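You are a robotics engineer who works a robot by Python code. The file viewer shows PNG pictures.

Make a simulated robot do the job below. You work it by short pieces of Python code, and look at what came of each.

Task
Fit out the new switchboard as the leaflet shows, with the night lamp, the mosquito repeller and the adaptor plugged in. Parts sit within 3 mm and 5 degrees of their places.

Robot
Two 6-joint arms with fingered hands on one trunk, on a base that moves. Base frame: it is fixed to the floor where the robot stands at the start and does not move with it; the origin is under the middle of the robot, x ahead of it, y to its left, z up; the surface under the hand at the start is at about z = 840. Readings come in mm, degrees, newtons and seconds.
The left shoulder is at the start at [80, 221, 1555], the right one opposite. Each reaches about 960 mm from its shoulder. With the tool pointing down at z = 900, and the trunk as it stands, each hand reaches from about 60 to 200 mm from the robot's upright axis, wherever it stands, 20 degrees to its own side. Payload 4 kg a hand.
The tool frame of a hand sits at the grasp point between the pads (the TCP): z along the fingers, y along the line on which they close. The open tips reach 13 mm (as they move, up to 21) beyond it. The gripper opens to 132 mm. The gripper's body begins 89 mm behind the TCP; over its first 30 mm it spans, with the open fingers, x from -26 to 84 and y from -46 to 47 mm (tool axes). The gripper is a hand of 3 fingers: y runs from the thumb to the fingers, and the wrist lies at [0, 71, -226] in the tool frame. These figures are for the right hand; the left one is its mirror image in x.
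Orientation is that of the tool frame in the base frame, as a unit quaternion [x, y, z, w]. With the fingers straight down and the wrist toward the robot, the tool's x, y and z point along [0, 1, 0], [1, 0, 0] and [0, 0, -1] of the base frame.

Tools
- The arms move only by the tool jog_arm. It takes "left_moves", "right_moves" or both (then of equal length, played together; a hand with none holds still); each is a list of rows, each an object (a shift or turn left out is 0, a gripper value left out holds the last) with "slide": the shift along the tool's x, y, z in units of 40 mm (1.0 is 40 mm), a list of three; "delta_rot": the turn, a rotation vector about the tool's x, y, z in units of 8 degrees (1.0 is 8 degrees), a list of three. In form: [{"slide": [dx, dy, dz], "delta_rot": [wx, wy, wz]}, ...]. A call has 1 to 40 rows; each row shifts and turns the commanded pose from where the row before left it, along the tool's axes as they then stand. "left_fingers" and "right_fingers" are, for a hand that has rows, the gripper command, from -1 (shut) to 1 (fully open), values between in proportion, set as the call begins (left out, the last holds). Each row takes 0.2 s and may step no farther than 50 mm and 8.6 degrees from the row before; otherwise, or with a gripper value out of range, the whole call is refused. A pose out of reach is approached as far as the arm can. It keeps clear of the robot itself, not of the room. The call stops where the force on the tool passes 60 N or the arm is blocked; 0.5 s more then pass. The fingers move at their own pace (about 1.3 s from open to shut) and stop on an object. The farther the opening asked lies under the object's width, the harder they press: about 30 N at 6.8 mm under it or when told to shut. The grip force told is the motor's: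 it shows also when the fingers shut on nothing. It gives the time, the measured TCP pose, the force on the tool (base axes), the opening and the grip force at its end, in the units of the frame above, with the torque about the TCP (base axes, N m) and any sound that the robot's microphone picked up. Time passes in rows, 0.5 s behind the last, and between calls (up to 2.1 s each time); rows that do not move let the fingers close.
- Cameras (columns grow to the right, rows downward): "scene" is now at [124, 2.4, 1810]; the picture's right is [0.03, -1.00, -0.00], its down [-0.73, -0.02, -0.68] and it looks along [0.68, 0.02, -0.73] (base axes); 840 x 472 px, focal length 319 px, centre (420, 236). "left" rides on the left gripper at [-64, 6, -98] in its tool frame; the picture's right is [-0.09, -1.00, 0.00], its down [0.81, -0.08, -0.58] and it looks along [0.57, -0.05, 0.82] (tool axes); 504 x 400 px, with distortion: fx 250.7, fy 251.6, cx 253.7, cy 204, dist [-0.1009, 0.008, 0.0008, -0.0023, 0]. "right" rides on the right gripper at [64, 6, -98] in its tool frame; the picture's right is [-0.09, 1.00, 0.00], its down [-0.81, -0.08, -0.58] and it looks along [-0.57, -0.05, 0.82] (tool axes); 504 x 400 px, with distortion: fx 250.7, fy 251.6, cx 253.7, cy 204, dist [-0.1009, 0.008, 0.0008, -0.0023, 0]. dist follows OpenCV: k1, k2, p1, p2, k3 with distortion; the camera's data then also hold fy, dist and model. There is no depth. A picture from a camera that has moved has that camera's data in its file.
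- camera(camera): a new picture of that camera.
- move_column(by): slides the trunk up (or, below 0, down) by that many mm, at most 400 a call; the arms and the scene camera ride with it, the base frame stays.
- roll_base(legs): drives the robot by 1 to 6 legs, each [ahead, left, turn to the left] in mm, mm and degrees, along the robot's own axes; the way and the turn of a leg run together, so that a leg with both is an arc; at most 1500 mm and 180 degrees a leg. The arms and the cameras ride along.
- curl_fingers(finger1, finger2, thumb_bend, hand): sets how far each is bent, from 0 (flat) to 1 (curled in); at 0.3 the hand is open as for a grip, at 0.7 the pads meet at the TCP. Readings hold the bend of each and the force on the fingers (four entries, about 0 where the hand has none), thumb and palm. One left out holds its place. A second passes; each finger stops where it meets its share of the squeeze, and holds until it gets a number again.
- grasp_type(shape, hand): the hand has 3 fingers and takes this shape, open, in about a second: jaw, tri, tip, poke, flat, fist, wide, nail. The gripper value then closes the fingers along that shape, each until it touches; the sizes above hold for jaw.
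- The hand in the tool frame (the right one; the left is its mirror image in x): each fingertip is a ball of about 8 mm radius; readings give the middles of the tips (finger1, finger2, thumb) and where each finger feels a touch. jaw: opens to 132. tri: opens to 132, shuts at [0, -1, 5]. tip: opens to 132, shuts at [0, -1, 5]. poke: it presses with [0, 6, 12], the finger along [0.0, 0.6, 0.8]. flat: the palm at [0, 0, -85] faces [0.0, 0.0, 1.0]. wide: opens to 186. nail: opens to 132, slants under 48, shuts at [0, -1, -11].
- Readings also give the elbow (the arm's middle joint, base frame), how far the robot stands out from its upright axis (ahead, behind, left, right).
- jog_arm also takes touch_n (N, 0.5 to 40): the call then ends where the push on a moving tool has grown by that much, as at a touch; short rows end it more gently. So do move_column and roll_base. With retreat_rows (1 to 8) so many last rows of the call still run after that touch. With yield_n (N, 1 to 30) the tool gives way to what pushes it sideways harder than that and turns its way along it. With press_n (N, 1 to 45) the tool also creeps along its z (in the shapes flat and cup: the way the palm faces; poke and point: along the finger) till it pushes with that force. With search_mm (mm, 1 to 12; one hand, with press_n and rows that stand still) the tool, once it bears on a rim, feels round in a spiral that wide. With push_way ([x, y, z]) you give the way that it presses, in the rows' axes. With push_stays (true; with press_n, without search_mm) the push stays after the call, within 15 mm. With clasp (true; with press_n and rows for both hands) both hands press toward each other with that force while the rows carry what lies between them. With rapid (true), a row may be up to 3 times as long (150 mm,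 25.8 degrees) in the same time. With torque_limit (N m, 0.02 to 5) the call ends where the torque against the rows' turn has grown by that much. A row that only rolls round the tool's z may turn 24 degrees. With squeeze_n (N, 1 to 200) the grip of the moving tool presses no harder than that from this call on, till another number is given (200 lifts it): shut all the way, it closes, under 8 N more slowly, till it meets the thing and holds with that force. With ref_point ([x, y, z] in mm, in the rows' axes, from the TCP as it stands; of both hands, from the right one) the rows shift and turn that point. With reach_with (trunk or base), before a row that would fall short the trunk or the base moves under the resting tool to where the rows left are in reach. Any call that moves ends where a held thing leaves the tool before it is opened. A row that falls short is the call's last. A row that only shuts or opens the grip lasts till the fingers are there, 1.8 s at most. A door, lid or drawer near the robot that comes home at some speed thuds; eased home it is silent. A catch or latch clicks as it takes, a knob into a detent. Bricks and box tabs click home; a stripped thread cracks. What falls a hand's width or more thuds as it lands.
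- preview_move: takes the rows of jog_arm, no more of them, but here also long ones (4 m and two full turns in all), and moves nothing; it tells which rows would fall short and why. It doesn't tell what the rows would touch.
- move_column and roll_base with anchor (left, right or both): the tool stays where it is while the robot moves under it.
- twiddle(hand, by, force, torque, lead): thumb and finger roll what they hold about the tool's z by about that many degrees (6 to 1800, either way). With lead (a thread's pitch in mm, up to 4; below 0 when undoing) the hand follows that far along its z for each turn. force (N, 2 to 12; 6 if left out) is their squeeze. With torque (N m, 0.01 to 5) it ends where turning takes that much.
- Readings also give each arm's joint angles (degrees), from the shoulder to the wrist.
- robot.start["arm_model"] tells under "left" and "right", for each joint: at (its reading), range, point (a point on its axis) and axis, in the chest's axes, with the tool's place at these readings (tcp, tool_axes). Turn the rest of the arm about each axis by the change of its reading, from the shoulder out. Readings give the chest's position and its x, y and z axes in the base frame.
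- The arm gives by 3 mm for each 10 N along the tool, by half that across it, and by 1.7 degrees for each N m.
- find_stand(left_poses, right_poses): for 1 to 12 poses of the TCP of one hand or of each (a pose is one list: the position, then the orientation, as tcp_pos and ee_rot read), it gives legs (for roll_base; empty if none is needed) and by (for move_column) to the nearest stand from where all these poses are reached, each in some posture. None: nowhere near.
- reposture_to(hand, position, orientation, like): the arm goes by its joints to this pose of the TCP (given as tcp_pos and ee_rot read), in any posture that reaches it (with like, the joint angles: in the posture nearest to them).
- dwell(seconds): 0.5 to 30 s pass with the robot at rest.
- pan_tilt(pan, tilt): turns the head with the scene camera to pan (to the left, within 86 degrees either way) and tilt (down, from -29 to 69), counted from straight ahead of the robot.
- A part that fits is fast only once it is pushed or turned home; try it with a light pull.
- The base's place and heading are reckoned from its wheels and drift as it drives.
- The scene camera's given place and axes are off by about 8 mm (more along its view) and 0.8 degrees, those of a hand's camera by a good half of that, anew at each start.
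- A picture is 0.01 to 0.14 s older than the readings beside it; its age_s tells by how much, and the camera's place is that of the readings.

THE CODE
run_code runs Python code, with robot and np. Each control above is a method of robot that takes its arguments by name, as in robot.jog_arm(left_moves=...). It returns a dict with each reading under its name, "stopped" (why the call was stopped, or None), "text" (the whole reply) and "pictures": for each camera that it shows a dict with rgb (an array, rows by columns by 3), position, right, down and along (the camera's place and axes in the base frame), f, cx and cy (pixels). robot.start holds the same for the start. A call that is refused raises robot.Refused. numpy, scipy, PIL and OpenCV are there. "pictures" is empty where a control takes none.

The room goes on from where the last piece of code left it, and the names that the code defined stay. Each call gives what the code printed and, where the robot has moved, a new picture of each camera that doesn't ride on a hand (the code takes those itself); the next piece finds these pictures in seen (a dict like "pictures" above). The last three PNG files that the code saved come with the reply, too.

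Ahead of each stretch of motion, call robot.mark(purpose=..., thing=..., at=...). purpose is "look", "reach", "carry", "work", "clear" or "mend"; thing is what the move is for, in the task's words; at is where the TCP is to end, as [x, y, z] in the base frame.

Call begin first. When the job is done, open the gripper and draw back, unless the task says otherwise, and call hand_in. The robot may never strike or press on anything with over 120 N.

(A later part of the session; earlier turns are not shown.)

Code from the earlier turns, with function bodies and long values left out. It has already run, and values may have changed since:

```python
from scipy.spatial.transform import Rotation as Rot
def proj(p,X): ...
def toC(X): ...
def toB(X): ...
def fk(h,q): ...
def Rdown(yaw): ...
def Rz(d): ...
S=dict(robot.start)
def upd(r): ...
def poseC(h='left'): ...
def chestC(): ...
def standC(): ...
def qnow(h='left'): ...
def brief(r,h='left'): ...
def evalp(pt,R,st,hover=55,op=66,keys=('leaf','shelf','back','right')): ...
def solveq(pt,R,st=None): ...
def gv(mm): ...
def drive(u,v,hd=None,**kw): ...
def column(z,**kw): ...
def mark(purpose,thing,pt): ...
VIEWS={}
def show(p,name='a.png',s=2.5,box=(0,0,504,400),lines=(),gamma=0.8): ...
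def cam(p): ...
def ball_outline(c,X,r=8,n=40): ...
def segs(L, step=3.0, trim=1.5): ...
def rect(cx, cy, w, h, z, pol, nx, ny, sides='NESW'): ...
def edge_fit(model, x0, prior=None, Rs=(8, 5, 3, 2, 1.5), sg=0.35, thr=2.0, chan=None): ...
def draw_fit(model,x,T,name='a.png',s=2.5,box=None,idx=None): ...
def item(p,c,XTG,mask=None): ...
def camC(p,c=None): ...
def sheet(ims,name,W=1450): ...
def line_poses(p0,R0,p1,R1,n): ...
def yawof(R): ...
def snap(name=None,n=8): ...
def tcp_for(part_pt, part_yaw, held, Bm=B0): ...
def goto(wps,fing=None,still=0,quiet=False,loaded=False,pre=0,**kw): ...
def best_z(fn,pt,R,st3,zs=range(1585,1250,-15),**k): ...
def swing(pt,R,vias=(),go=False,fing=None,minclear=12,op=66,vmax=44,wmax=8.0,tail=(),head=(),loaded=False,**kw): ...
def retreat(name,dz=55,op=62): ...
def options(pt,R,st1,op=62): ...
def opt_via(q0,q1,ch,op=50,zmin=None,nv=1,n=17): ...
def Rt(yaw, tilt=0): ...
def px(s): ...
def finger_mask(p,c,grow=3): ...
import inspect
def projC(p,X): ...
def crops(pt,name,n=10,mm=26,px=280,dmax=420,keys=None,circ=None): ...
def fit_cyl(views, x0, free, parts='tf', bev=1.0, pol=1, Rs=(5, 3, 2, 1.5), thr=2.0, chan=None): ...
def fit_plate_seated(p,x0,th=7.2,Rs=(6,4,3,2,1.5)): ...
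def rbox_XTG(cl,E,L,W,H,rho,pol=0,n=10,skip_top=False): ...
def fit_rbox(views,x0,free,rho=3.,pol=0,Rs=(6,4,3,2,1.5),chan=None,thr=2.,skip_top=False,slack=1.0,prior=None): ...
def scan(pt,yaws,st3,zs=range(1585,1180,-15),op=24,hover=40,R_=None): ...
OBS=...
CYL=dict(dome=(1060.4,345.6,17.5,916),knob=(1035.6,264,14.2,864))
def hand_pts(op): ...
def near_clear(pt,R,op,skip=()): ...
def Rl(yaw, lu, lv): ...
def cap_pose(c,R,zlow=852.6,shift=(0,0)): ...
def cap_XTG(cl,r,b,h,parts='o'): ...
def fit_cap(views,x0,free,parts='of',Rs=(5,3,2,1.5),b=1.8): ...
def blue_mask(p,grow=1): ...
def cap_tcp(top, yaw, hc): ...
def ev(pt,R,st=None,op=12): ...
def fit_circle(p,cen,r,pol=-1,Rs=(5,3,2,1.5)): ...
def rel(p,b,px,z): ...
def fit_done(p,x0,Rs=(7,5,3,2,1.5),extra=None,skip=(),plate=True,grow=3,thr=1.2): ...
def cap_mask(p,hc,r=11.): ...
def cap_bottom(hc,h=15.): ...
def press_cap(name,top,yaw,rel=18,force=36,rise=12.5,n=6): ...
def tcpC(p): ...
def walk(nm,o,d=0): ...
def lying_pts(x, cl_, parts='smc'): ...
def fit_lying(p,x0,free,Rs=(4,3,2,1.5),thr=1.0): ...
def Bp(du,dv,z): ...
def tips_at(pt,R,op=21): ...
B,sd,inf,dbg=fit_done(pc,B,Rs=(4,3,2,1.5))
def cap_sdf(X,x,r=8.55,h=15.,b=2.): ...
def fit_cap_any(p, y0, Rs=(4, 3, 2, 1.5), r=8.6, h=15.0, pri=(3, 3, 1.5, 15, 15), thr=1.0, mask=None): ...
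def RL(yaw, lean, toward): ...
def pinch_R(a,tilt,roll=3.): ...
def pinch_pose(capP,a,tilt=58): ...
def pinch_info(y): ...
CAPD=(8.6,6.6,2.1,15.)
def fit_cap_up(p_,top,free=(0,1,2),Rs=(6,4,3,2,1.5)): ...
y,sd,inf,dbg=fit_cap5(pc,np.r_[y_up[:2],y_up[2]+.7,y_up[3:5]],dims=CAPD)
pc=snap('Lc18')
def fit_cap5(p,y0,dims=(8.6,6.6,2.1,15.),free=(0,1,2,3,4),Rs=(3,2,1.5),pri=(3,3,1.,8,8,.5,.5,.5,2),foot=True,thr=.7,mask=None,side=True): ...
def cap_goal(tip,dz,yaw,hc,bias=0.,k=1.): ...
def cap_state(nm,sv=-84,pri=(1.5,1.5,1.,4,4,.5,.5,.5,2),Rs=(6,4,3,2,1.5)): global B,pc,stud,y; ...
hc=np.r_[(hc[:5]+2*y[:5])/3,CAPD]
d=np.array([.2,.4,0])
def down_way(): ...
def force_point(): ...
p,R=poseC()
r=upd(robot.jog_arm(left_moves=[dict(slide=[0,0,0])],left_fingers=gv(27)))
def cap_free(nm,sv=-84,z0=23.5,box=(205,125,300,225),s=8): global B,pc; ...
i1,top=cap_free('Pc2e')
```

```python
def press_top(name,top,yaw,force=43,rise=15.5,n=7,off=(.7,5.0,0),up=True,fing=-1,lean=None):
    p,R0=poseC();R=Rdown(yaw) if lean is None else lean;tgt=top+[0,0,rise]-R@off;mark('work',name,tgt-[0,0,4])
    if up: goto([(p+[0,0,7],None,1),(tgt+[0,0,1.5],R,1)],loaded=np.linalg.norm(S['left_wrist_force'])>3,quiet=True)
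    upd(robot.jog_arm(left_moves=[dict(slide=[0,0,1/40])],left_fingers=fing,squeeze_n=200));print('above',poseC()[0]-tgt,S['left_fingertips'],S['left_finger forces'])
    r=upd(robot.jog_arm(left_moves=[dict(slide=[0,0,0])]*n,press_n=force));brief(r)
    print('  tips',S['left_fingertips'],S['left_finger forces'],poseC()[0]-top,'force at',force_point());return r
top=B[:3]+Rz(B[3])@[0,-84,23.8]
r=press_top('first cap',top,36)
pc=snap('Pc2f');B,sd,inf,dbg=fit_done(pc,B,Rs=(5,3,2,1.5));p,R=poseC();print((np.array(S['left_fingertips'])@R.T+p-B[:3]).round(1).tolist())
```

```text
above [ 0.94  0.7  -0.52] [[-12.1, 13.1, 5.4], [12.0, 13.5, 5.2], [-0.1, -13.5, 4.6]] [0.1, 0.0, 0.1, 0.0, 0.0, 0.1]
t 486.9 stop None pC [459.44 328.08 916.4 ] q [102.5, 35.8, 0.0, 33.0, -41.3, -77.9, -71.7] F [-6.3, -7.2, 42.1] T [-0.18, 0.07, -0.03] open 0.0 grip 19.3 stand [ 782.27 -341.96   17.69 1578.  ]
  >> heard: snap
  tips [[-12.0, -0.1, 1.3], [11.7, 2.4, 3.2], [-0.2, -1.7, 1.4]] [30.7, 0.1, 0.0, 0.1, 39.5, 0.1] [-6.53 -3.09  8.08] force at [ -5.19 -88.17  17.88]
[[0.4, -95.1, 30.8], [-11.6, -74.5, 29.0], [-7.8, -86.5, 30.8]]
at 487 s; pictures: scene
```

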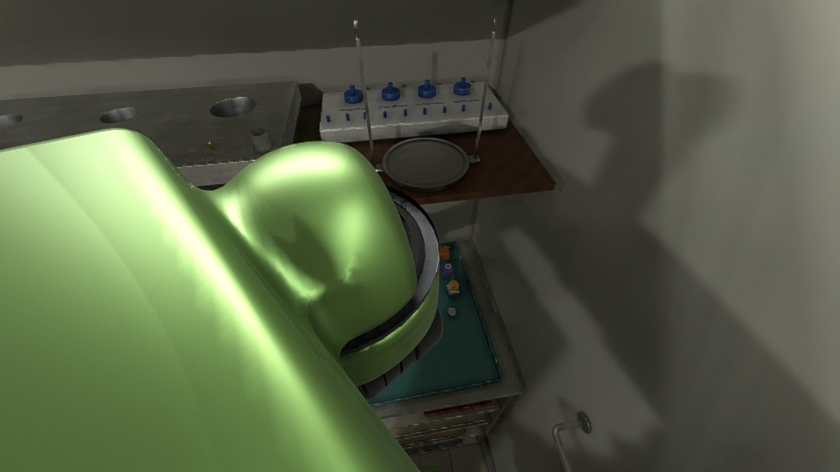

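```python
def lift_off(name,dz=14,op=30):
    p,R=poseC();mark('clear',name,p+[0,0,dz])
    goto([(p+[0,0,1],None,1),(p+[0,0,7],None,1)],loaded=True,quiet=True)
    p1,_=poseC();return goto([(p+[0,0,dz],None,1)],fing=gv(op))
lift_off('first cap',dz=16)
i1,top=cap_free('Pc2g',z0=22,box=(205,100,300,200));sheet([i1,show(pc,None,1.4,gamma=.9)],'a.png',W=1480)
x_,sd,inf,dbg=fit_plate_seated(pc,(*B[:2],B[2]+8,B[3],0,0));print(x_,x_[:3]-B[:3],sd,inf)
```

```text
t 488.9 stop None pC [460.62 327.4  931.1 ] q [102.8, 31.5, 0.0, 44.2, -40.2, -82.8, -76.4] F [0.7, -0.6, -0.6] T [0.05, 0.01, -0.01] open 27.4 grip 0.0 stand [ 782.27 -341.96   17.69 1579.  ]
board [465.05 411.61 883.63  -0.15] {'n': 207, 'N': 298, 'mad': 0.18, 'inl': 0.92}
top [-0.6   1.42 19.88] {'n': 84, 'N': 98, 'mad': 0.25, 'inl': 0.86} if centred on the stud [ 0.26  0.18 22.74]
[465.41 409.49 891.83  -0.13   0.06  -0.28] [ 0.36 -2.12  8.2 ] [0.16 0.07 0.11 0.06 0.11 0.07] {'n': 78, 'N': 144, 'mad': 0.16, 'inl': 1.0}
at 489 s; pictures: scene, a.png
```

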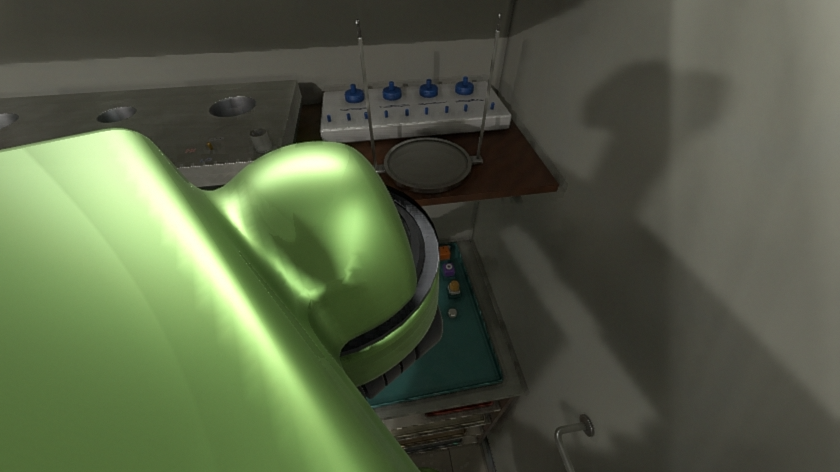

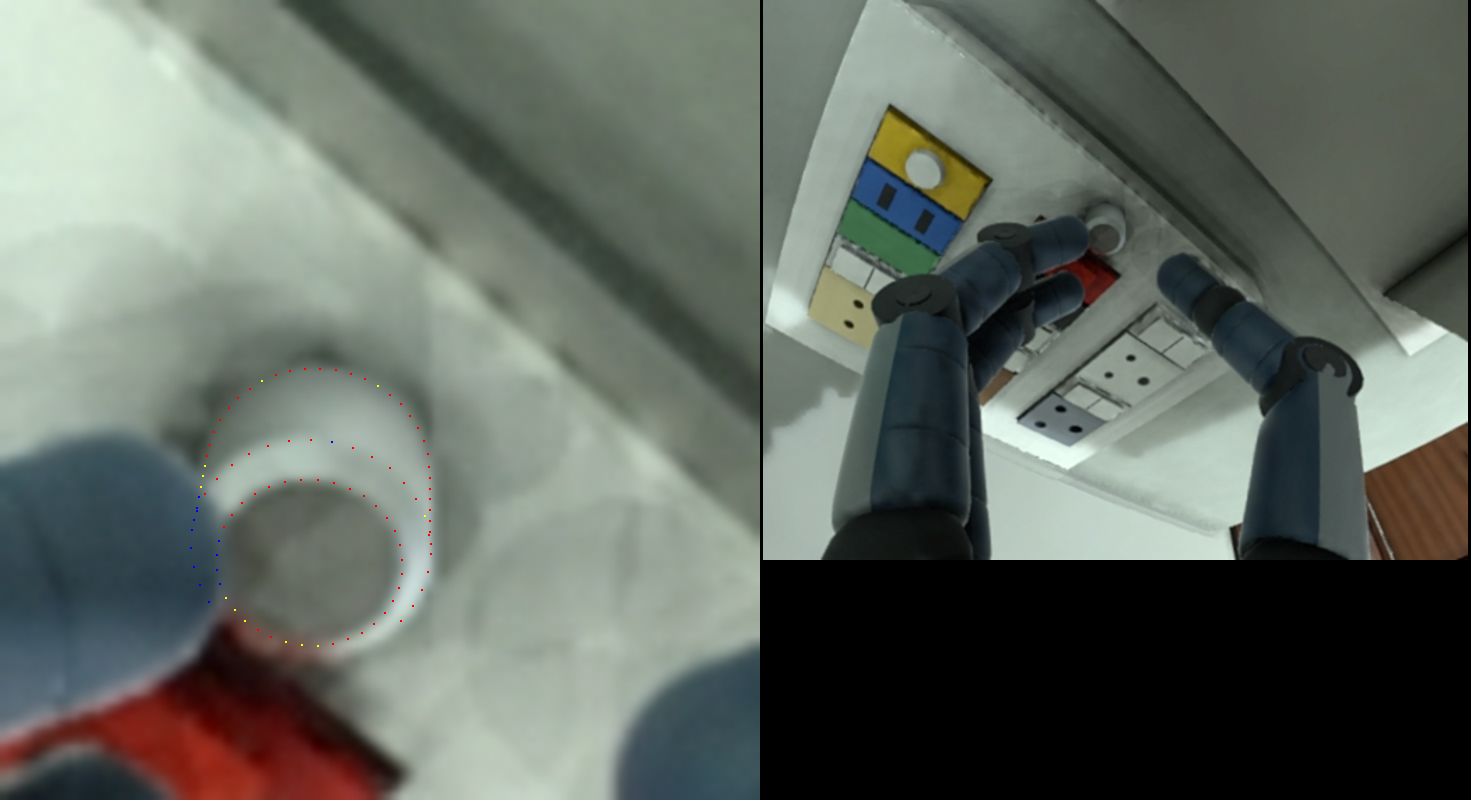

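```python
def plate_h(p,b0):
    b,sd,inf,_=fit_done(p,b0,plate=False,Rs=(5,3,2,1.5));c=cam(p);mk=finger_mask(p,c,4)
    L=rect(0,0,230,190,0,0,16,30,'EW')+rect(0,0,220,200,0,0,30,16,'N')+rect(70,0,42,136,0,-1,14,16,'S')+rect(-70,0,42,136,0,-1,14,16,'S');X,T_,G=segs(L)
    def model(x):
        M=Rz(b[3]+x[3])@Rot.from_rotvec(np.radians([x[4],x[5],0])).as_matrix();return [item(p,c,(X@M.T+b[:3]+x[:3],T_@M.T,G),mk)]
    x0=np.array([.5,-.3,8,0,0,0]);x,sd,inf2,T=edge_fit(model,x0,lambda x:(x-x0)/[1,1,2,.3,1,1],(3,2,1.5),thr=.8)
    return x.round(2),sd.round(2),inf2
for k in ('Pl5','Pl6','Pc1e','Pc2a','Pc2b','Pc2e','Pc2g'): print(k,*plate_h(VIEWS[k],(465.8,413.5,883.8,-.1)))
```

```text
Pl5 [ 0.48 -0.64  8.25 -0.13  0.06  0.03] [0.14 0.03 0.04 0.02 0.04 0.07] {'n': 84, 'N': 118, 'mad': 0.08, 'inl': 1.0}
Pl6 [ 0.55 -0.64  8.26 -0.12 -0.05  0.09] [0.19 0.03 0.04 0.02 0.04 0.09] {'n': 78, 'N': 118, 'mad': 0.11, 'inl': 0.99}
Pc1e [ 0.51 -0.62  8.3  -0.12 -0.07 -0.05] [0.23 0.12 0.11 0.07 0.06 0.15] {'n': 69, 'N': 118, 'mad': 0.09, 'inl': 0.97}
Pc2a [ 0.43 -0.64  8.12 -0.15  0.09 -0.04] [0.13 0.11 0.11 0.06 0.07 0.08] {'n': 78, 'N': 118, 'mad': 0.07, 'inl': 1.0}
Pc2b [ 0.48 -0.4   7.97 -0.15 -0.01  0.03] [0.13 0.12 0.1  0.05 0.06 0.07] {'n': 79, 'N': 118, 'mad': 0.07, 'inl': 1.0}
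Pc2e [ 0.34 -0.6   8.03  0.01  0.01  0.02] [0.13 0.1  0.09 0.05 0.05 0.07] {'n': 93, 'N': 118, 'mad': 0.08, 'inl': 1.0}
Pc2g [ 0.43 -0.52  8.02 -0.06 -0.    0.1 ] [0.12 0.1  0.09 0.06 0.06 0.08] {'n': 78, 'N': 118, 'mad': 0.07, 'inl': 1.0}
at 489 s; pictures: none, as the robot has not moved
```

```python
pr=robot.camera(camera='right');p_=pr['pictures']['right'];print(p_['position'],toC(p_['position']),p_['along'],[ (k,S[k]) for k in S if 'trunk' in k or 'stands' in k or k.startswith('right_tcp') or k=='right_elbow'])
show(dict(rgb=p_['rgb'].astype(np.float32)),'a.png',2,gamma=.6)
st=standC();R2=Rl(345,11,6.5);pt2,tz=cap_pose((1091.6,550.8),R2,zlow=854.3,shift=(0,-2.5))
for z in (1270,1255,1240,1225): print(z,ev(pt2,R2,(*st[:3],z)),ev(pt2+[0,0,50],R2,(*st[:3],z)))
```

```text
[ 612.9 -912.9  844.3] [ 837.49 -484.62  844.3 ] [-0.32 -0.49 -0.81] [('right_tcp_pos', [576.2, -966.1, 745.8]), ('right_elbow', [475.4, -902.2, 1260.5]), ('trunk travel left (down, up)', [-831.0, 9.0]), ('stands out', [290.0, 290.0, 805.0, 297.0])]
1270 ([44.6, 62.5, 0.0, 27.2, -32.1, -89.1, -73.6], 25.2, {'leaf': 268, 'back': 17, 'shelf': 113, 'right': 11}) ([44.6, 61.7, 0.0, 37.1, -32.4, -96.8, -78.5], 18.2, {'leaf': 267, 'back': 17, 'shelf': 63, 'right': 12})
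1255 ([44.6, 61.8, 0.0, 31.1, -32.1, -91.8, -75.3], 23.2, {'leaf': 264, 'back': 17, 'shelf': 113, 'right': 11}) ([44.6, 62.1, 0.0, 39.0, -32.5, -98.6, -79.7], 16.4, {'leaf': 265, 'back': 17, 'shelf': 63, 'right': 12})
1240 ([44.6, 61.6, 0.0, 34.1, -32.2, -94.1, -76.8], 20.9, {'leaf': 261, 'back': 17, 'shelf': 113, 'right': 12}) ([44.6, 62.5, 0.0, 40.5, -32.7, -100.3, -80.8], 14.7, {'leaf': 262, 'back': 17, 'shelf': 63, 'right': 12})
1225 ([44.6, 61.7, 0.0, 36.4, -32.3, -96.1, -78.1], 18.9, {'leaf': 258, 'back': 17, 'shelf': 113, 'right': 12}) ([44.6, 63.2, 0.0, 41.7, -32.9, -101.9, -81.8], 13.1, {'leaf': 260, 'back': 17, 'shelf': 63, 'right': 12})
at 489 s; pictures: a.png
```

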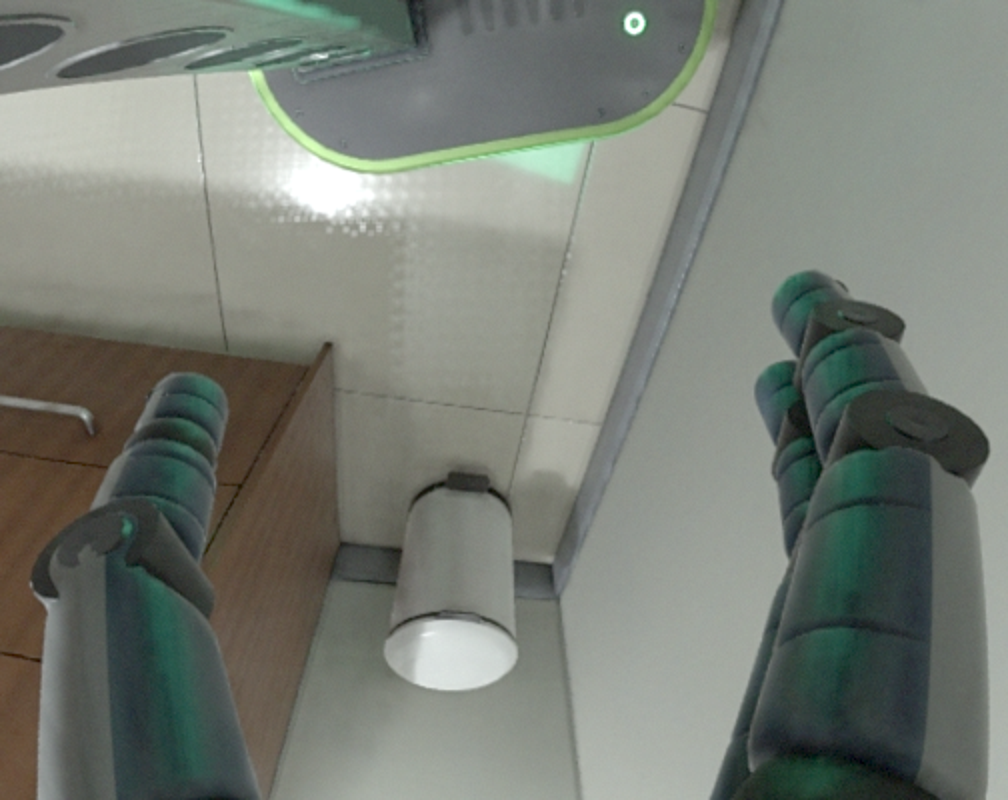

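```python
mid=np.array([975,425,945.])
for z in (1579,1480,1380,1245): print(z,ev(mid,R2,(*st[:3],z)))
p0,R0=poseC();vs=opt_via(qnow(),solveq(mid,R2),chestC(),26,zmin=931)
swing(mid,R2,vias=vs,op=26)
```

```text
1579 ([49.1, 25.8, 0.0, 56.7, -32.4, -80.6, -73.6], 34.4, {'leaf': 259, 'back': 141, 'shelf': 59, 'right': 124})
1480 ([49.1, 24.2, 0.0, 75.9, -32.1, -95.4, -83.0], 19.6, {'leaf': 226, 'back': 141, 'shelf': 59, 'right': 124})
1380 ([49.1, 27.4, 0.0, 87.8, -33.8, -108.1, -91.4], 6.9, {'leaf': 205, 'back': 141, 'shelf': 59, 'right': 125})
1245 ([49.2, 37.2, 0.0, 96.1, -38.9, -122.7, -103.3], -7.7, {'leaf': 205, 'back': 140, 'shelf': 59, 'right': 125})
({'leaf': (48, 2), 'shelf': (60, 3), 'counter': (73, 6), 'back': (101, 3), 'right': (131, 3)}, 931, 4)
14 [[455, 326, 931], [536, 367, 931], [618, 398, 933], [702, 418, 935], [791, 431, 938], [887, 434, 941]] every row is in reach
at 489 s; pictures: scene
```

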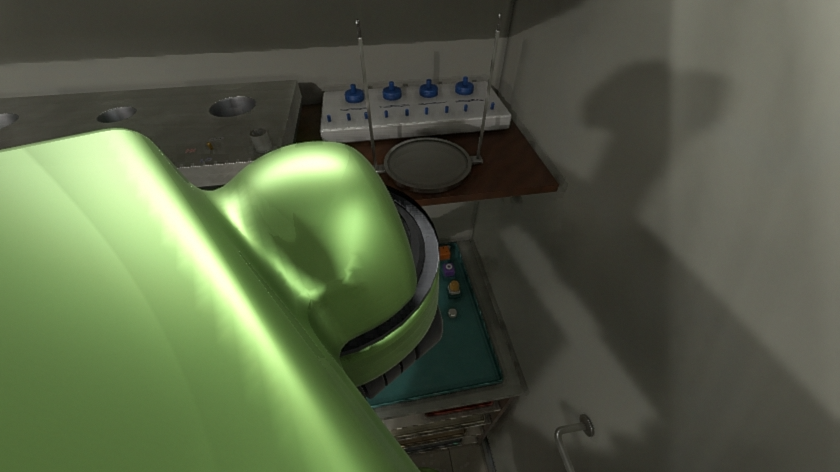

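```python
for m_,R_ in (((1010,470,945),R2),((1020,480,945),Rl(345,11,10)),((1040,500,945),Rl(345,13,14)),((1060,520,945),Rl(345,15,18)),((1000,480,945),Rl(335,11,10))):
    print(m_,[ (lambda e:None if e is None else (e[0][3],e[0][5],e[2]['shelf'],e[2]['right']))(ev(np.array(m_,float),R_,(*st[:3],z))) for z in (1579,1400,1250)])
```

```text
(1010, 470, 945) [(30.3, -72.0, 23, 89), (70.9, -101.4, 32, 90), (81.9, -117.5, 32, 90)]
(1020, 480, 945) [(27.6, -69.1, 17, 79), (70.3, -98.8, 33, 79), (81.5, -114.8, 33, 80)]
(1040, 500, 945) [None, (66.9, -94.2, 36, 67), (78.8, -110.4, 35, 67)]
(1060, 520, 945) [None, (63.0, -89.2, 41, 55), (75.7, -105.7, 41, 55)]
(1000, 480, 945) [(40.2, -66.6, 44, 103), (75.9, -93.2, 44, 103), (86.9, -109.5, 45, 104)]
at 489 s; pictures: none, as the robot has not moved
```

```python
mid=np.array([1000,480,945.]);Rm=Rl(335,11,10)
vs=opt_via(qnow(),solveq(mid,Rm),chestC(),26,zmin=931)
mark('reach','second cap',pt2)
swing(mid,Rm,vias=vs,op=26,go=True,fing=gv(21))
column(1250,anchor='left')
pc=snap('Hcap2a');print(poseC()[0],yawof(poseC()[1]));show(pc,'a.png',2)
```

```text
({'leaf': (48, 2), 'shelf': (45, 3), 'counter': (73, 6), 'back': (82, 6), 'right': (110, 3)}, 931, 4)
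t 493.2 stop None pC [1001.38  479.44  948.1 ] q [48.8, 33.3, 0.0, 43.9, -36.9, -67.8, -74.9] F [-0.3, 0.1, 0.9] T [0.04, -0.04, 0.0] open 20.5 grip 0.0 stand [ 782.27 -341.96   17.69 1577.8 ]
t 498.4 stop None pC [1000.81  479.46  948.5 ] q [48.9, 40.3, 0.0, 88.3, -36.3, -110.0, -104.9] F [-1.0, 0.4, -0.3] T [-0.03, -0.01, -0.01] open 20.5 grip 0.1 stand [ 782.27 -341.96   17.69 1251.7 ]
[1000.09  481.05  947.62] 334.22023209806446
at 498 s; pictures: scene, a.png
```

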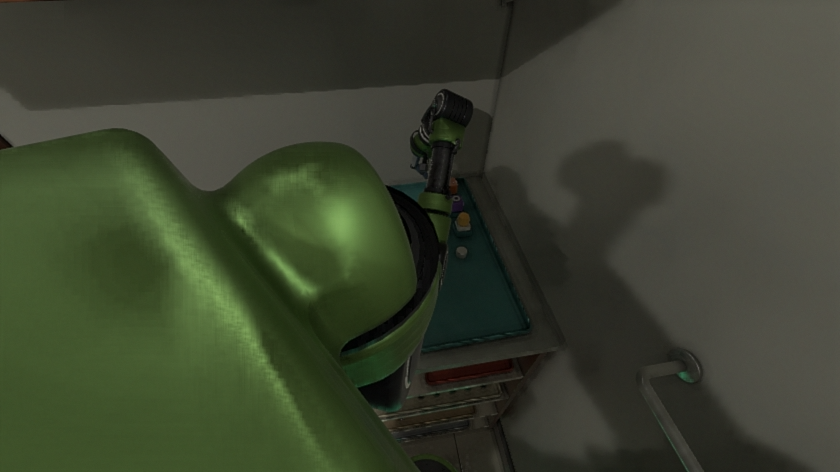

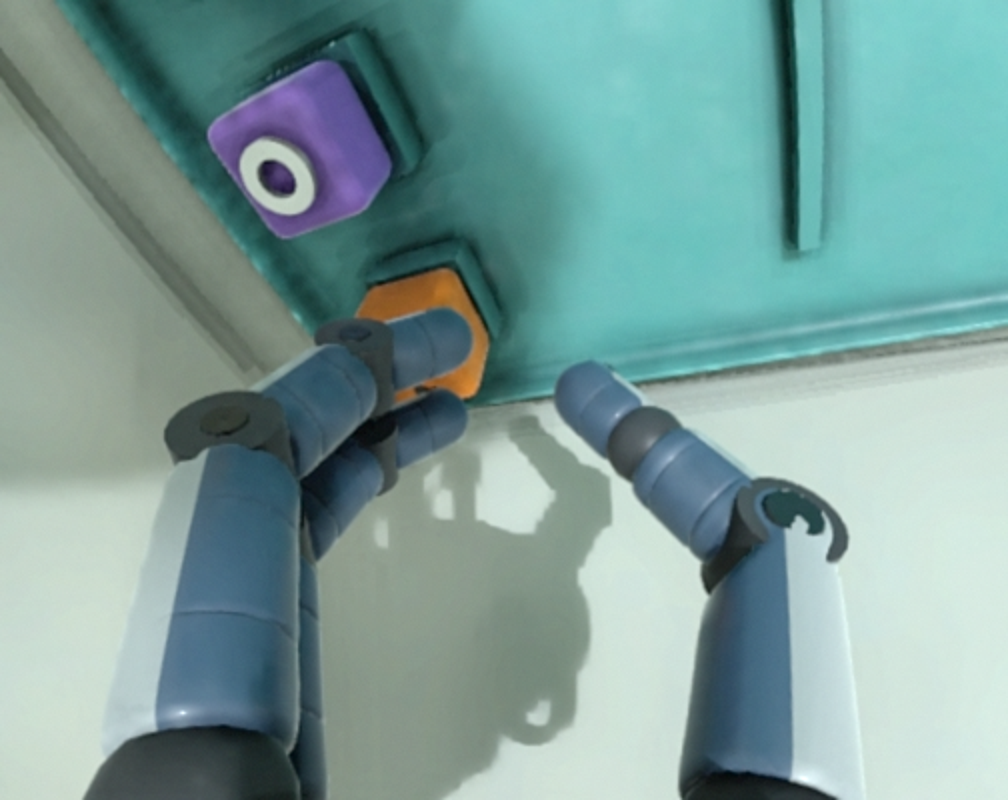

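```python
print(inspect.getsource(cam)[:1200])
ps=[robot.camera(camera='scene')['pictures']['scene'] for i in range(6)];p=dict(ps[-1]);p['rgb']=np.mean([x['rgb'] for x in ps],0).astype(np.float32)
try: c=cam(p)
except Exception as e: print(e);c=p
q=qnow();ch=chestC();_,_,pts,axs=fk('left',q);W_=ch[0]+ch[1]@pts[5];a6=ch[1]@axs[5];print(W_,a6)
L=[(ball_outline(c,toB(W_[None])[0],56,40),(255,0,0))]
e1=np.cross(a6,[0,0,1]);e1/=np.linalg.norm(e1);e2=np.cross(a6,e1);t=np.linspace(0,6.3,40)[:,None]
for s_ in(-42,42): L.append((proj(c,toB(W_+a6*s_+38*(np.cos(t)*e1+np.sin(t)*e2))),(255,255,0)))
pt_,R_=poseC()
for tp in S['left_fingertips']: L.append((ball_outline(c,toB((pt_+R_@tp)[None])[0],8,20),(0,255,255)))
sheet([show(p,None,6,(390,70,510,200),lines=L,gamma=.6),show(p,None,6,(390,70,510,200),gamma=.6)],'a.png',W=1460)
```

```text
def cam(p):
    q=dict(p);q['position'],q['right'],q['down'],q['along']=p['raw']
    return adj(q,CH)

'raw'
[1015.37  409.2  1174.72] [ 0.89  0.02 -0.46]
at 498 s; pictures: a.png
```

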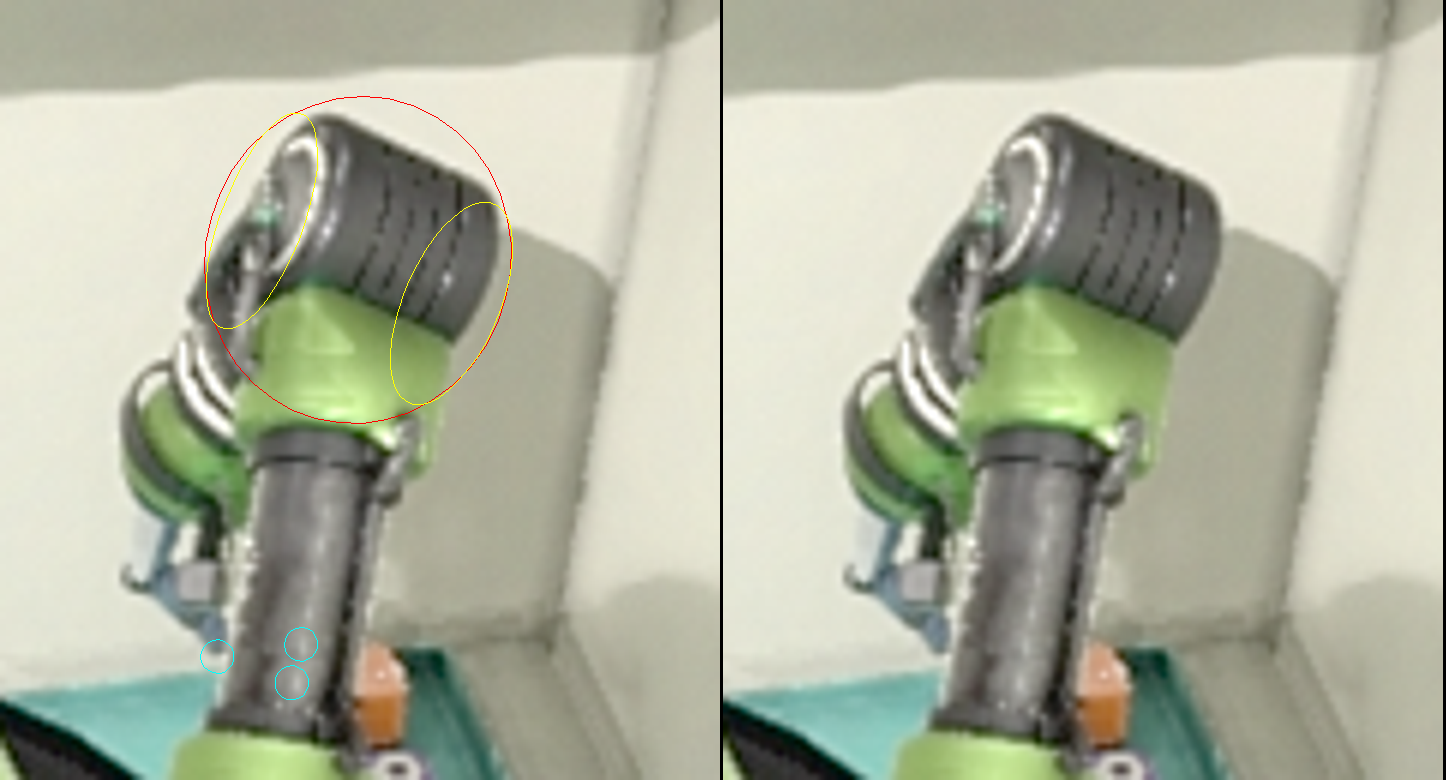

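```python
import inspect
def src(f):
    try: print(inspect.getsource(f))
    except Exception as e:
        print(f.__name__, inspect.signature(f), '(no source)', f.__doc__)
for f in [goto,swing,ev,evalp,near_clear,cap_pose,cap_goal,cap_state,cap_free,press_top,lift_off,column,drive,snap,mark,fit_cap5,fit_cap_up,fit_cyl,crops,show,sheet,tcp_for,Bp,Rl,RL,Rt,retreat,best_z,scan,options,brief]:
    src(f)
print(poseC('left') if True else None)
print(standC(), OBS, CYL)
```

```text
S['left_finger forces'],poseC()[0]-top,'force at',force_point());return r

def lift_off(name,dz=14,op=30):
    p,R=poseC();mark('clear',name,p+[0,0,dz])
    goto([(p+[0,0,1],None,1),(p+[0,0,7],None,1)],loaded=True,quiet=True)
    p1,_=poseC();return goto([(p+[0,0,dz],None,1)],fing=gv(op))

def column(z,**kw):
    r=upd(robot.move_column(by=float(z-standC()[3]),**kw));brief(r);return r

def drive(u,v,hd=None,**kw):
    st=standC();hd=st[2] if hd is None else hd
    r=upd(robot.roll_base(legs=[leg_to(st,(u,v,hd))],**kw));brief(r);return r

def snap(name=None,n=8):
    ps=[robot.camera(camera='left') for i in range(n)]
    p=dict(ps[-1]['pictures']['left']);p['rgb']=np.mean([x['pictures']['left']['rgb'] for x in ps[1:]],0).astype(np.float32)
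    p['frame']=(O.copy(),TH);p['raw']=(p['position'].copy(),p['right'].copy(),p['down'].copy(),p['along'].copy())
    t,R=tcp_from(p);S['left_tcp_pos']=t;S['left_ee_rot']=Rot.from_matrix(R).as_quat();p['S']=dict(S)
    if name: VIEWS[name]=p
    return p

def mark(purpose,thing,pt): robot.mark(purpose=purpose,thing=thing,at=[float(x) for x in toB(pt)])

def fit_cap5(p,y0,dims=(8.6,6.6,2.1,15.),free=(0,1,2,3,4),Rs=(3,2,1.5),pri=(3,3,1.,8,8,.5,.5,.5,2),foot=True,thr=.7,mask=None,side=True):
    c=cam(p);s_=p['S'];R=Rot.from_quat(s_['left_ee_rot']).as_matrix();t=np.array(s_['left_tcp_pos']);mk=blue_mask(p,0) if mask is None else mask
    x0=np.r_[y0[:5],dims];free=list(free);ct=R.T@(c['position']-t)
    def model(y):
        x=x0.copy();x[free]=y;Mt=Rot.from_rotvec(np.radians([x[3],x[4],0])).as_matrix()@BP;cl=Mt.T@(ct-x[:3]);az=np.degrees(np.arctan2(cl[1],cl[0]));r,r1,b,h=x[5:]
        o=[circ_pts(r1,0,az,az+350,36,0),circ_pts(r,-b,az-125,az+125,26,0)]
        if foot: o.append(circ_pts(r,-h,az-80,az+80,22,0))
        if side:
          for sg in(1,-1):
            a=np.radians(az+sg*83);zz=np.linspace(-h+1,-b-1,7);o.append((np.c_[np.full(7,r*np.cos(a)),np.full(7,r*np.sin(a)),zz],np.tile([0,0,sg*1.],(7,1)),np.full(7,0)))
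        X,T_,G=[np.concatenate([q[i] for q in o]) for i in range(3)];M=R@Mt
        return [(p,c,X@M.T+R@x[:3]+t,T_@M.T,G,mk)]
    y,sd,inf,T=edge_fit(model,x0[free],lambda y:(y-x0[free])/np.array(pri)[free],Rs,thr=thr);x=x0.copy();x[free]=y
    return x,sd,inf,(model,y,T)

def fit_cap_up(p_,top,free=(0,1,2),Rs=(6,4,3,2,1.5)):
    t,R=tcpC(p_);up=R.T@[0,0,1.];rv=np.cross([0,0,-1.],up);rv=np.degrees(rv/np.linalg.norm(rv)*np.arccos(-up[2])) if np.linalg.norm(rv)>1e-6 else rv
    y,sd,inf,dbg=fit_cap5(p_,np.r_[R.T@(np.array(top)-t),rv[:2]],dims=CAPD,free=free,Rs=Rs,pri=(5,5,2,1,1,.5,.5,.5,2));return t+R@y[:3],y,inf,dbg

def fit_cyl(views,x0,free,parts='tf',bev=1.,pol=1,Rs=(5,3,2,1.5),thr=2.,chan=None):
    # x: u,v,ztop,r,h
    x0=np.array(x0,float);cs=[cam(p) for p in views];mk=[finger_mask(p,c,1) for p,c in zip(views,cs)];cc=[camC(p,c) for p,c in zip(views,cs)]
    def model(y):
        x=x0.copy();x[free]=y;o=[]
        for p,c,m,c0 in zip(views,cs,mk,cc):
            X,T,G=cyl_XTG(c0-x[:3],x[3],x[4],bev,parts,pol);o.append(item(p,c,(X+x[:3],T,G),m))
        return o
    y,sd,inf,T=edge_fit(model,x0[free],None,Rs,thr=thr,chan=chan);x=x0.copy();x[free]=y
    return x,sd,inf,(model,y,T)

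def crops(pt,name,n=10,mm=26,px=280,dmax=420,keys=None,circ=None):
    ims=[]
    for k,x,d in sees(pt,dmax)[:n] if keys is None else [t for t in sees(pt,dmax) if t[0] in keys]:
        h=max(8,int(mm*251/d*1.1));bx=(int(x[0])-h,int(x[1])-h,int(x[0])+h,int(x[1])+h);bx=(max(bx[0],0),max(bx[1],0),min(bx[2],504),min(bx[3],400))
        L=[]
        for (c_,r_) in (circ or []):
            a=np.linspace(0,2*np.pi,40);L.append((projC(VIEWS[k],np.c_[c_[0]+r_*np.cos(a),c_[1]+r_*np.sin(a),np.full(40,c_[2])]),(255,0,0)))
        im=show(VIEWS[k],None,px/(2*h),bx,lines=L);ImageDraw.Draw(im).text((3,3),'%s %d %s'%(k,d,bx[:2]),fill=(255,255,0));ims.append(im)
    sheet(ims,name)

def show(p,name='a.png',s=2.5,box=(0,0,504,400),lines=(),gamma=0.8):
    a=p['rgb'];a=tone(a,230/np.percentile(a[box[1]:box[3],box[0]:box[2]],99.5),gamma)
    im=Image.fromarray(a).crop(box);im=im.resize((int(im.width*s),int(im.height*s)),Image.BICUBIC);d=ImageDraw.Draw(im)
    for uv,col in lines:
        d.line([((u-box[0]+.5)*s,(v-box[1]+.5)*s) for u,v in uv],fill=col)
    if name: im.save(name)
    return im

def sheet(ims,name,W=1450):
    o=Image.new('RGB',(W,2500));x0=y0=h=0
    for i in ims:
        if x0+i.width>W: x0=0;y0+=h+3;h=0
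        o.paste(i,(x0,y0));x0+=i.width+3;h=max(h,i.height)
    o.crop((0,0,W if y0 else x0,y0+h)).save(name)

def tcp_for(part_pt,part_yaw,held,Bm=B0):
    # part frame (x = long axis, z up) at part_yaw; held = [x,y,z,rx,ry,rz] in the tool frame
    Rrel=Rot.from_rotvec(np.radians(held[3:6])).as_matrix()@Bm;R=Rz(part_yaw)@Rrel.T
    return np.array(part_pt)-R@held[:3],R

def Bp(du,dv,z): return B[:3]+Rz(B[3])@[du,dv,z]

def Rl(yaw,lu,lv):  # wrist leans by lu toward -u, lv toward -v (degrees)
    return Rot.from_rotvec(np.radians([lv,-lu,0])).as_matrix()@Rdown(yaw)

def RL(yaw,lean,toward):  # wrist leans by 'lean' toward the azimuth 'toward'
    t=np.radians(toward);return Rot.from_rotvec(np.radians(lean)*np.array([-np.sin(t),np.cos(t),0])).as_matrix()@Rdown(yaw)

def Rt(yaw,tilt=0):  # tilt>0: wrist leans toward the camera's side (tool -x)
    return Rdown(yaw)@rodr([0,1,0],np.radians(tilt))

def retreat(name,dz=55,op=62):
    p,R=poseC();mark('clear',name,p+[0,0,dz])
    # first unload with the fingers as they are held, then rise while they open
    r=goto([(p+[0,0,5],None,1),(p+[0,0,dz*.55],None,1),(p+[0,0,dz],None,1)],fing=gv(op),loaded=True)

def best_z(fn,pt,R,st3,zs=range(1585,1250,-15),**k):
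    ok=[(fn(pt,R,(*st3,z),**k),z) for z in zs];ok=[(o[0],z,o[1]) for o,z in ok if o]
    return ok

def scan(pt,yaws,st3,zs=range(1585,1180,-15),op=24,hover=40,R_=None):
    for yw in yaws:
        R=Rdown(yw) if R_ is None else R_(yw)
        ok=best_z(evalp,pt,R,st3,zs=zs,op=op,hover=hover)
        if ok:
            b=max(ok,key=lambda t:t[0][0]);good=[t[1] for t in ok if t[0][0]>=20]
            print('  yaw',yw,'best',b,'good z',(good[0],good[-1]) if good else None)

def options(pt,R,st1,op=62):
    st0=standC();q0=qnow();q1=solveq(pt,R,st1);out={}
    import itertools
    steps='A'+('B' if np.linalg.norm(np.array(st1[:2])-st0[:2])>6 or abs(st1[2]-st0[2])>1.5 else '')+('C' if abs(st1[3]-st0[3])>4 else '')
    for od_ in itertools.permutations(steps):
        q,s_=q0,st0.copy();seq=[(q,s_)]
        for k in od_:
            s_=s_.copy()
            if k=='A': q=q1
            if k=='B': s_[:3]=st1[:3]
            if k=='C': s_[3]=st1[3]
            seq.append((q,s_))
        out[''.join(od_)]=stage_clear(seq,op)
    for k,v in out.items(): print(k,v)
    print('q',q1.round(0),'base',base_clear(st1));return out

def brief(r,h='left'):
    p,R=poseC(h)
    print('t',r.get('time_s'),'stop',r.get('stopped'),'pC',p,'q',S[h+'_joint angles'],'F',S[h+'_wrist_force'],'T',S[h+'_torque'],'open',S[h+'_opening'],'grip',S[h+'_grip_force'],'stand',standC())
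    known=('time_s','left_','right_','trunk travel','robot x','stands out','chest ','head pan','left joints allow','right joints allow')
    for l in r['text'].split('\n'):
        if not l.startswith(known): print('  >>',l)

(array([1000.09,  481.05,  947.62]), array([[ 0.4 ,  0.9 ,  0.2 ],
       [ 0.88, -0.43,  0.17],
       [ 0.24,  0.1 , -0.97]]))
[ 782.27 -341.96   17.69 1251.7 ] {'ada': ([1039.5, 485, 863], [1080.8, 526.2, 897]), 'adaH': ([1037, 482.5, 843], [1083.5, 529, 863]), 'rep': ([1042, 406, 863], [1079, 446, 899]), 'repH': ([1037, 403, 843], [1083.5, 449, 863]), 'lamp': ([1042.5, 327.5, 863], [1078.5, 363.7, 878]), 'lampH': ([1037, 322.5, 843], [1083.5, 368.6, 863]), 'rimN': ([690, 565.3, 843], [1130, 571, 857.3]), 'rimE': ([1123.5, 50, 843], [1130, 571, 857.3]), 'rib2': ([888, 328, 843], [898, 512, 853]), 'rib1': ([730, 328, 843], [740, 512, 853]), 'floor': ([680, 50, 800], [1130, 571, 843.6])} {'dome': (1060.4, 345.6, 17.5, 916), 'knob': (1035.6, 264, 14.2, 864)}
at 498 s; pictures: none, as the robot has not moved
```

```python
R2=Rl(345,11,6.5);pt2,tz=cap_pose((1091.6,550.8),R2,zlow=854.3,shift=(0,-2.5));print(pt2,tz)
p0,R0=poseC()
for z in (0,10,25,45,70,88):
    print(z,ev(pt2+[0,0,z],R2,op=20),{k:round(v,1) for k,v in near_clear(pt2+[0,0,z],R2,20).items() if v<20})
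hov=pt2+[0,0,45]
for a,(pa,Ra) in enumerate(line_poses(p0,R0,pt2+[-20,-12,80],R2,4)+line_poses(pt2+[-20,-12,80],R2,hov,R2,3)):
    print(pa.round(0),ev(pa,Ra,op=20),{k:round(v,1) for k,v in near_clear(pa,Ra,20).items() if v<25})
```

```text
[1088.23  548.47  859.96] [855.15 858.94 854.3 ]
0 ([44.6, 61.7, 0.0, 31.8, -32.1, -92.3, -75.7], 22.7, {'leaf': 264, 'back': 17, 'shelf': 113, 'right': 11}) {'ada': 16.6, 'adaH': 12.3, 'rimN': 1.8, 'rimE': 5.2, 'floor': 1.9, 'backW': 16.7}
10 ([44.6, 61.6, 0.0, 33.8, -32.2, -93.8, -76.6], 21.2, {'leaf': 263, 'back': 17, 'shelf': 103, 'right': 11}) {'ada': 15.5, 'adaH': 12.5, 'rimN': 5.1, 'rimE': 10.8, 'floor': 11.9, 'backW': 16.7}
25 ([44.6, 61.6, 0.0, 36.2, -32.3, -95.9, -78.0], 19.1, {'leaf': 263, 'back': 17, 'shelf': 88, 'right': 12}) {'ada': 15.5, 'adaH': 19.0, 'rimN': 16.1, 'backW': 16.7}
45 ([44.6, 62.0, 0.0, 38.8, -32.5, -98.4, -79.6], 16.6, {'leaf': 264, 'back': 17, 'shelf': 68, 'right': 12}) {'ada': 15.8, 'backW': 16.7}
70 ([44.6, 62.9, 0.0, 41.2, -32.8, -101.2, -81.4], 13.8, {'leaf': 265, 'back': 17, 'shelf': 43, 'right': 12}) {'backW': 16.7}
88 ([44.6, 63.7, 0.0, 42.5, -33.1, -103.0, -82.6], 12.0, {'leaf': 266, 'back': 17, 'shelf': 25, 'right': 12}) {'backW': 16.7}
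[1017.  495.  946.] ([47.7, 44.5, 0.0, 79.8, -35.9, -109.3, -100.1], 5.7, {'leaf': 225, 'back': 69, 'shelf': 35, 'right': 86}) {}
[1034.  509.  944.] ([46.9, 48.5, 0.0, 72.0, -35.5, -108.9, -95.8], 6.1, {'leaf': 236, 'back': 57, 'shelf': 32, 'right': 68}) {}
[1051.  523.  942.] ([46.2, 52.9, 0.0, 63.1, -34.7, -107.9, -91.1], 7.1, {'leaf': 246, 'back': 44, 'shelf': 33, 'right': 50}) {}
[1068.  536.  940.] ([45.6, 58.2, 0.0, 52.4, -33.6, -106.1, -85.9], 8.9, {'leaf': 256, 'back': 29, 'shelf': 33, 'right': 32}) {}
[1075.  540.  928.] ([45.3, 59.1, 0.0, 48.5, -33.2, -103.8, -83.9], 11.2, {'leaf': 258, 'back': 25, 'shelf': 45, 'right': 25}) {'ada': 20.7, 'backW': 24.7}
[1082.  544.  917.] ([44.9, 60.4, 0.0, 44.1, -32.8, -101.3, -81.8], 13.7, {'leaf': 261, 'back': 21, 'shelf': 57, 'right': 18}) {'ada': 14.4, 'backW': 20.7}
[1088.  548.  905.] ([44.6, 62.0, 0.0, 38.8, -32.5, -98.4, -79.6], 16.6, {'leaf': 264, 'back': 17, 'shelf': 68, 'right': 12}) {'ada': 15.8, 'backW': 16.7}
at 498 s; pictures: none, as the robot has not moved
```

```python
mark('reach','second cap',pt2)
r=goto([(pt2+[-22,-14,78],R2,4),(pt2+[-6,-3,56],None,1),(pt2+[-1,-1,38],None,1)],fing=gv(21))
pa=snap('cap2a',n=12)
top,y,inf,dbg=fit_cap_up(pa,[1091.6,550.8,858.4],free=(0,1));print(top,y,inf)
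ims=[draw_fit(*dbg,None,s=6,box=(200,110,320,230))[0],show(pa,None,1.4)];sheet(ims,'a.png')
```

```text
t 500.2 stop None pC [1089.42  545.82  897.7 ] q [44.7, 59.3, 0.0, 43.2, -32.9, -99.6, -80.8] F [0.4, -0.2, -0.3] T [0.03, 0.0, 0.0] open 20.5 grip 0.0 stand [ 782.27 -341.96   17.69 1251.8 ]
[1089.86  551.87  858.19] [-0.   -6.53 39.07  8.81 -9.29  8.6   6.6   2.1  15.  ] {'n': 71, 'N': 98, 'mad': 0.2, 'inl': 0.89}
at 500 s; pictures: scene, a.png
```

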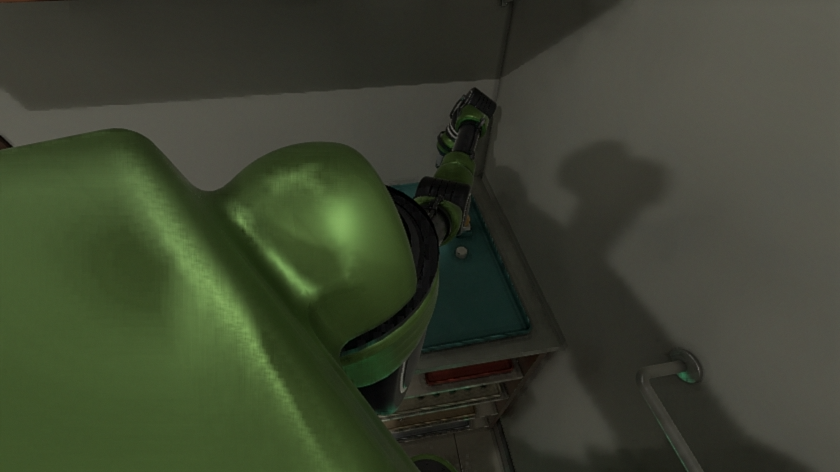

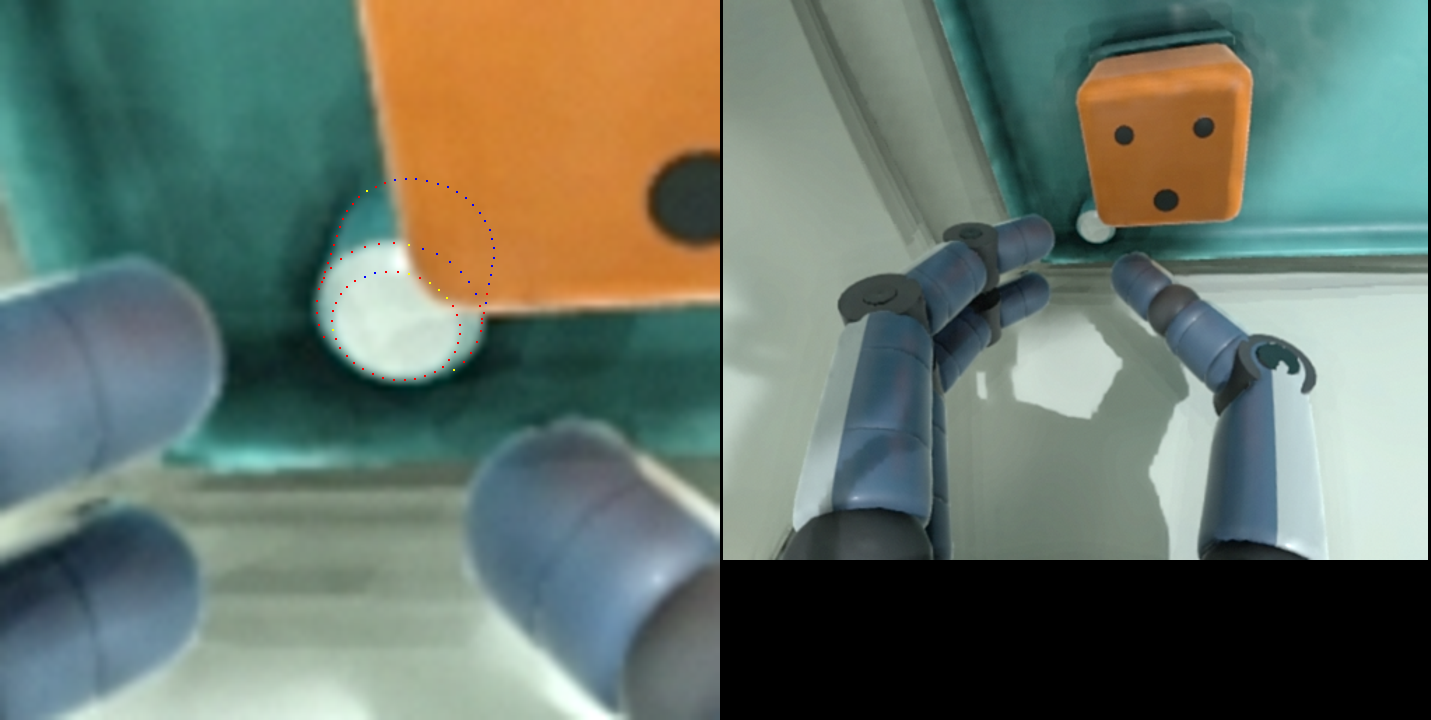

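```python
def L3(p_,pts,col): return (projC(p_,np.array(pts,float)),col)
def ln(a,b,n=20): return np.linspace(a,b,n)
ls=[L3(pa,ln([1000,565.3,857.3],[1123.5,565.3,857.3]),(255,0,0)),L3(pa,ln([1000,571,857.3],[1130,571,857.3]),(255,0,0)),L3(pa,ln([1000,565.3,843.5],[1123.5,565.3,843.5]),(255,255,0)),
 L3(pa,ln([1123.5,450,857.3],[1123.5,565.3,857.3]),(255,0,0)),L3(pa,ln([1130,450,857.3],[1130,571,857.3]),(255,0,0)),L3(pa,ln([1123.5,450,843.5],[1123.5,565.3,843.5]),(255,255,0))]
a,b=OBS['ada'];ls.append(L3(pa,[[a[0],a[1],b[2]],[b[0],a[1],b[2]],[b[0],b[1],b[2]],[a[0],b[1],b[2]],[a[0],a[1],b[2]]],(0,0,255)))
show(pa,'a.png',4,(140,0,480,260),lines=ls,gamma=.6)
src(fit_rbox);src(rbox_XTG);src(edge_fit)
```

```text
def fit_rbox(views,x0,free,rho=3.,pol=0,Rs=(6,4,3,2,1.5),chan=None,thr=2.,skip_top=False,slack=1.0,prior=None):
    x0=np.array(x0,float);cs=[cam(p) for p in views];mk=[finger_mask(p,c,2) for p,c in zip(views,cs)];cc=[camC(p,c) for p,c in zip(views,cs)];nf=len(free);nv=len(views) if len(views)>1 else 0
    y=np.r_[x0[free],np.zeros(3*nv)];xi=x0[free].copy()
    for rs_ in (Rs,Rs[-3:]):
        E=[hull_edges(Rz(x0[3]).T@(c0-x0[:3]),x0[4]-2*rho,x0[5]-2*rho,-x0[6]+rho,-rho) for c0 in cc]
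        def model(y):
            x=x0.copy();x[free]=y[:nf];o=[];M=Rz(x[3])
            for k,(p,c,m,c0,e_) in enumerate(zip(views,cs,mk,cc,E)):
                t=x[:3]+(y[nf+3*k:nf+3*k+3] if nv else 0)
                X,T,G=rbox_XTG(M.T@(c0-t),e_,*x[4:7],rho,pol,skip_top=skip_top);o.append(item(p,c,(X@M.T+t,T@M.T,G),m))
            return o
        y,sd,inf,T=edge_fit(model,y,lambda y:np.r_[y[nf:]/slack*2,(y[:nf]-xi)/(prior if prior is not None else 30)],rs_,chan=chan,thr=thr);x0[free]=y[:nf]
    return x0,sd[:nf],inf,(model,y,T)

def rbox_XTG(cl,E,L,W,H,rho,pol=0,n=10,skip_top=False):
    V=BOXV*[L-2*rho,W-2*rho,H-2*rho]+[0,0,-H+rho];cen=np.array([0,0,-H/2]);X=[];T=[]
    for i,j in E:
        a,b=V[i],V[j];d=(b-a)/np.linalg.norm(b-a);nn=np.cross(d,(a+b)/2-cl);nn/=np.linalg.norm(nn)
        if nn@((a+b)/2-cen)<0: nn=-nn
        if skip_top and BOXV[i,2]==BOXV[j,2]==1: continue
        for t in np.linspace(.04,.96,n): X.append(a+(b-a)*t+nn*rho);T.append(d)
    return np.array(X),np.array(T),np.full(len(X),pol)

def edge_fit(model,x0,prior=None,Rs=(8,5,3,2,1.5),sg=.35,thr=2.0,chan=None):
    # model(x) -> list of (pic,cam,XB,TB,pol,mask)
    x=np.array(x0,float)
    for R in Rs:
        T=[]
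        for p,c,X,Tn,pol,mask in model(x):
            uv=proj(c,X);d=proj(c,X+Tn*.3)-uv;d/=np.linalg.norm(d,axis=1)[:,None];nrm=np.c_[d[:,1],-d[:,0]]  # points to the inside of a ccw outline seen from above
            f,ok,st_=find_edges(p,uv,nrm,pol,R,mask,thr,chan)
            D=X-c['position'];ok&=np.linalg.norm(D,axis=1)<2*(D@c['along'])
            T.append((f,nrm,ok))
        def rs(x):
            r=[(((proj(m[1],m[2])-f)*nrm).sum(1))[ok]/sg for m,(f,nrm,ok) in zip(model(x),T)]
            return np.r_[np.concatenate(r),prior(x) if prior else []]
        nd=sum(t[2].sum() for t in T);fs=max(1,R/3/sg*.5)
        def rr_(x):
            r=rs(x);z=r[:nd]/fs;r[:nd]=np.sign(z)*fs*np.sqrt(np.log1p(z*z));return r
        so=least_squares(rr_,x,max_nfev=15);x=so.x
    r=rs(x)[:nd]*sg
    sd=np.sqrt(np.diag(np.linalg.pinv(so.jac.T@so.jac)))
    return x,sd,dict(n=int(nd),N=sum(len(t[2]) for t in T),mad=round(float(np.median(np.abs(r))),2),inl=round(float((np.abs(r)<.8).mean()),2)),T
at 500 s; pictures: a.png
```

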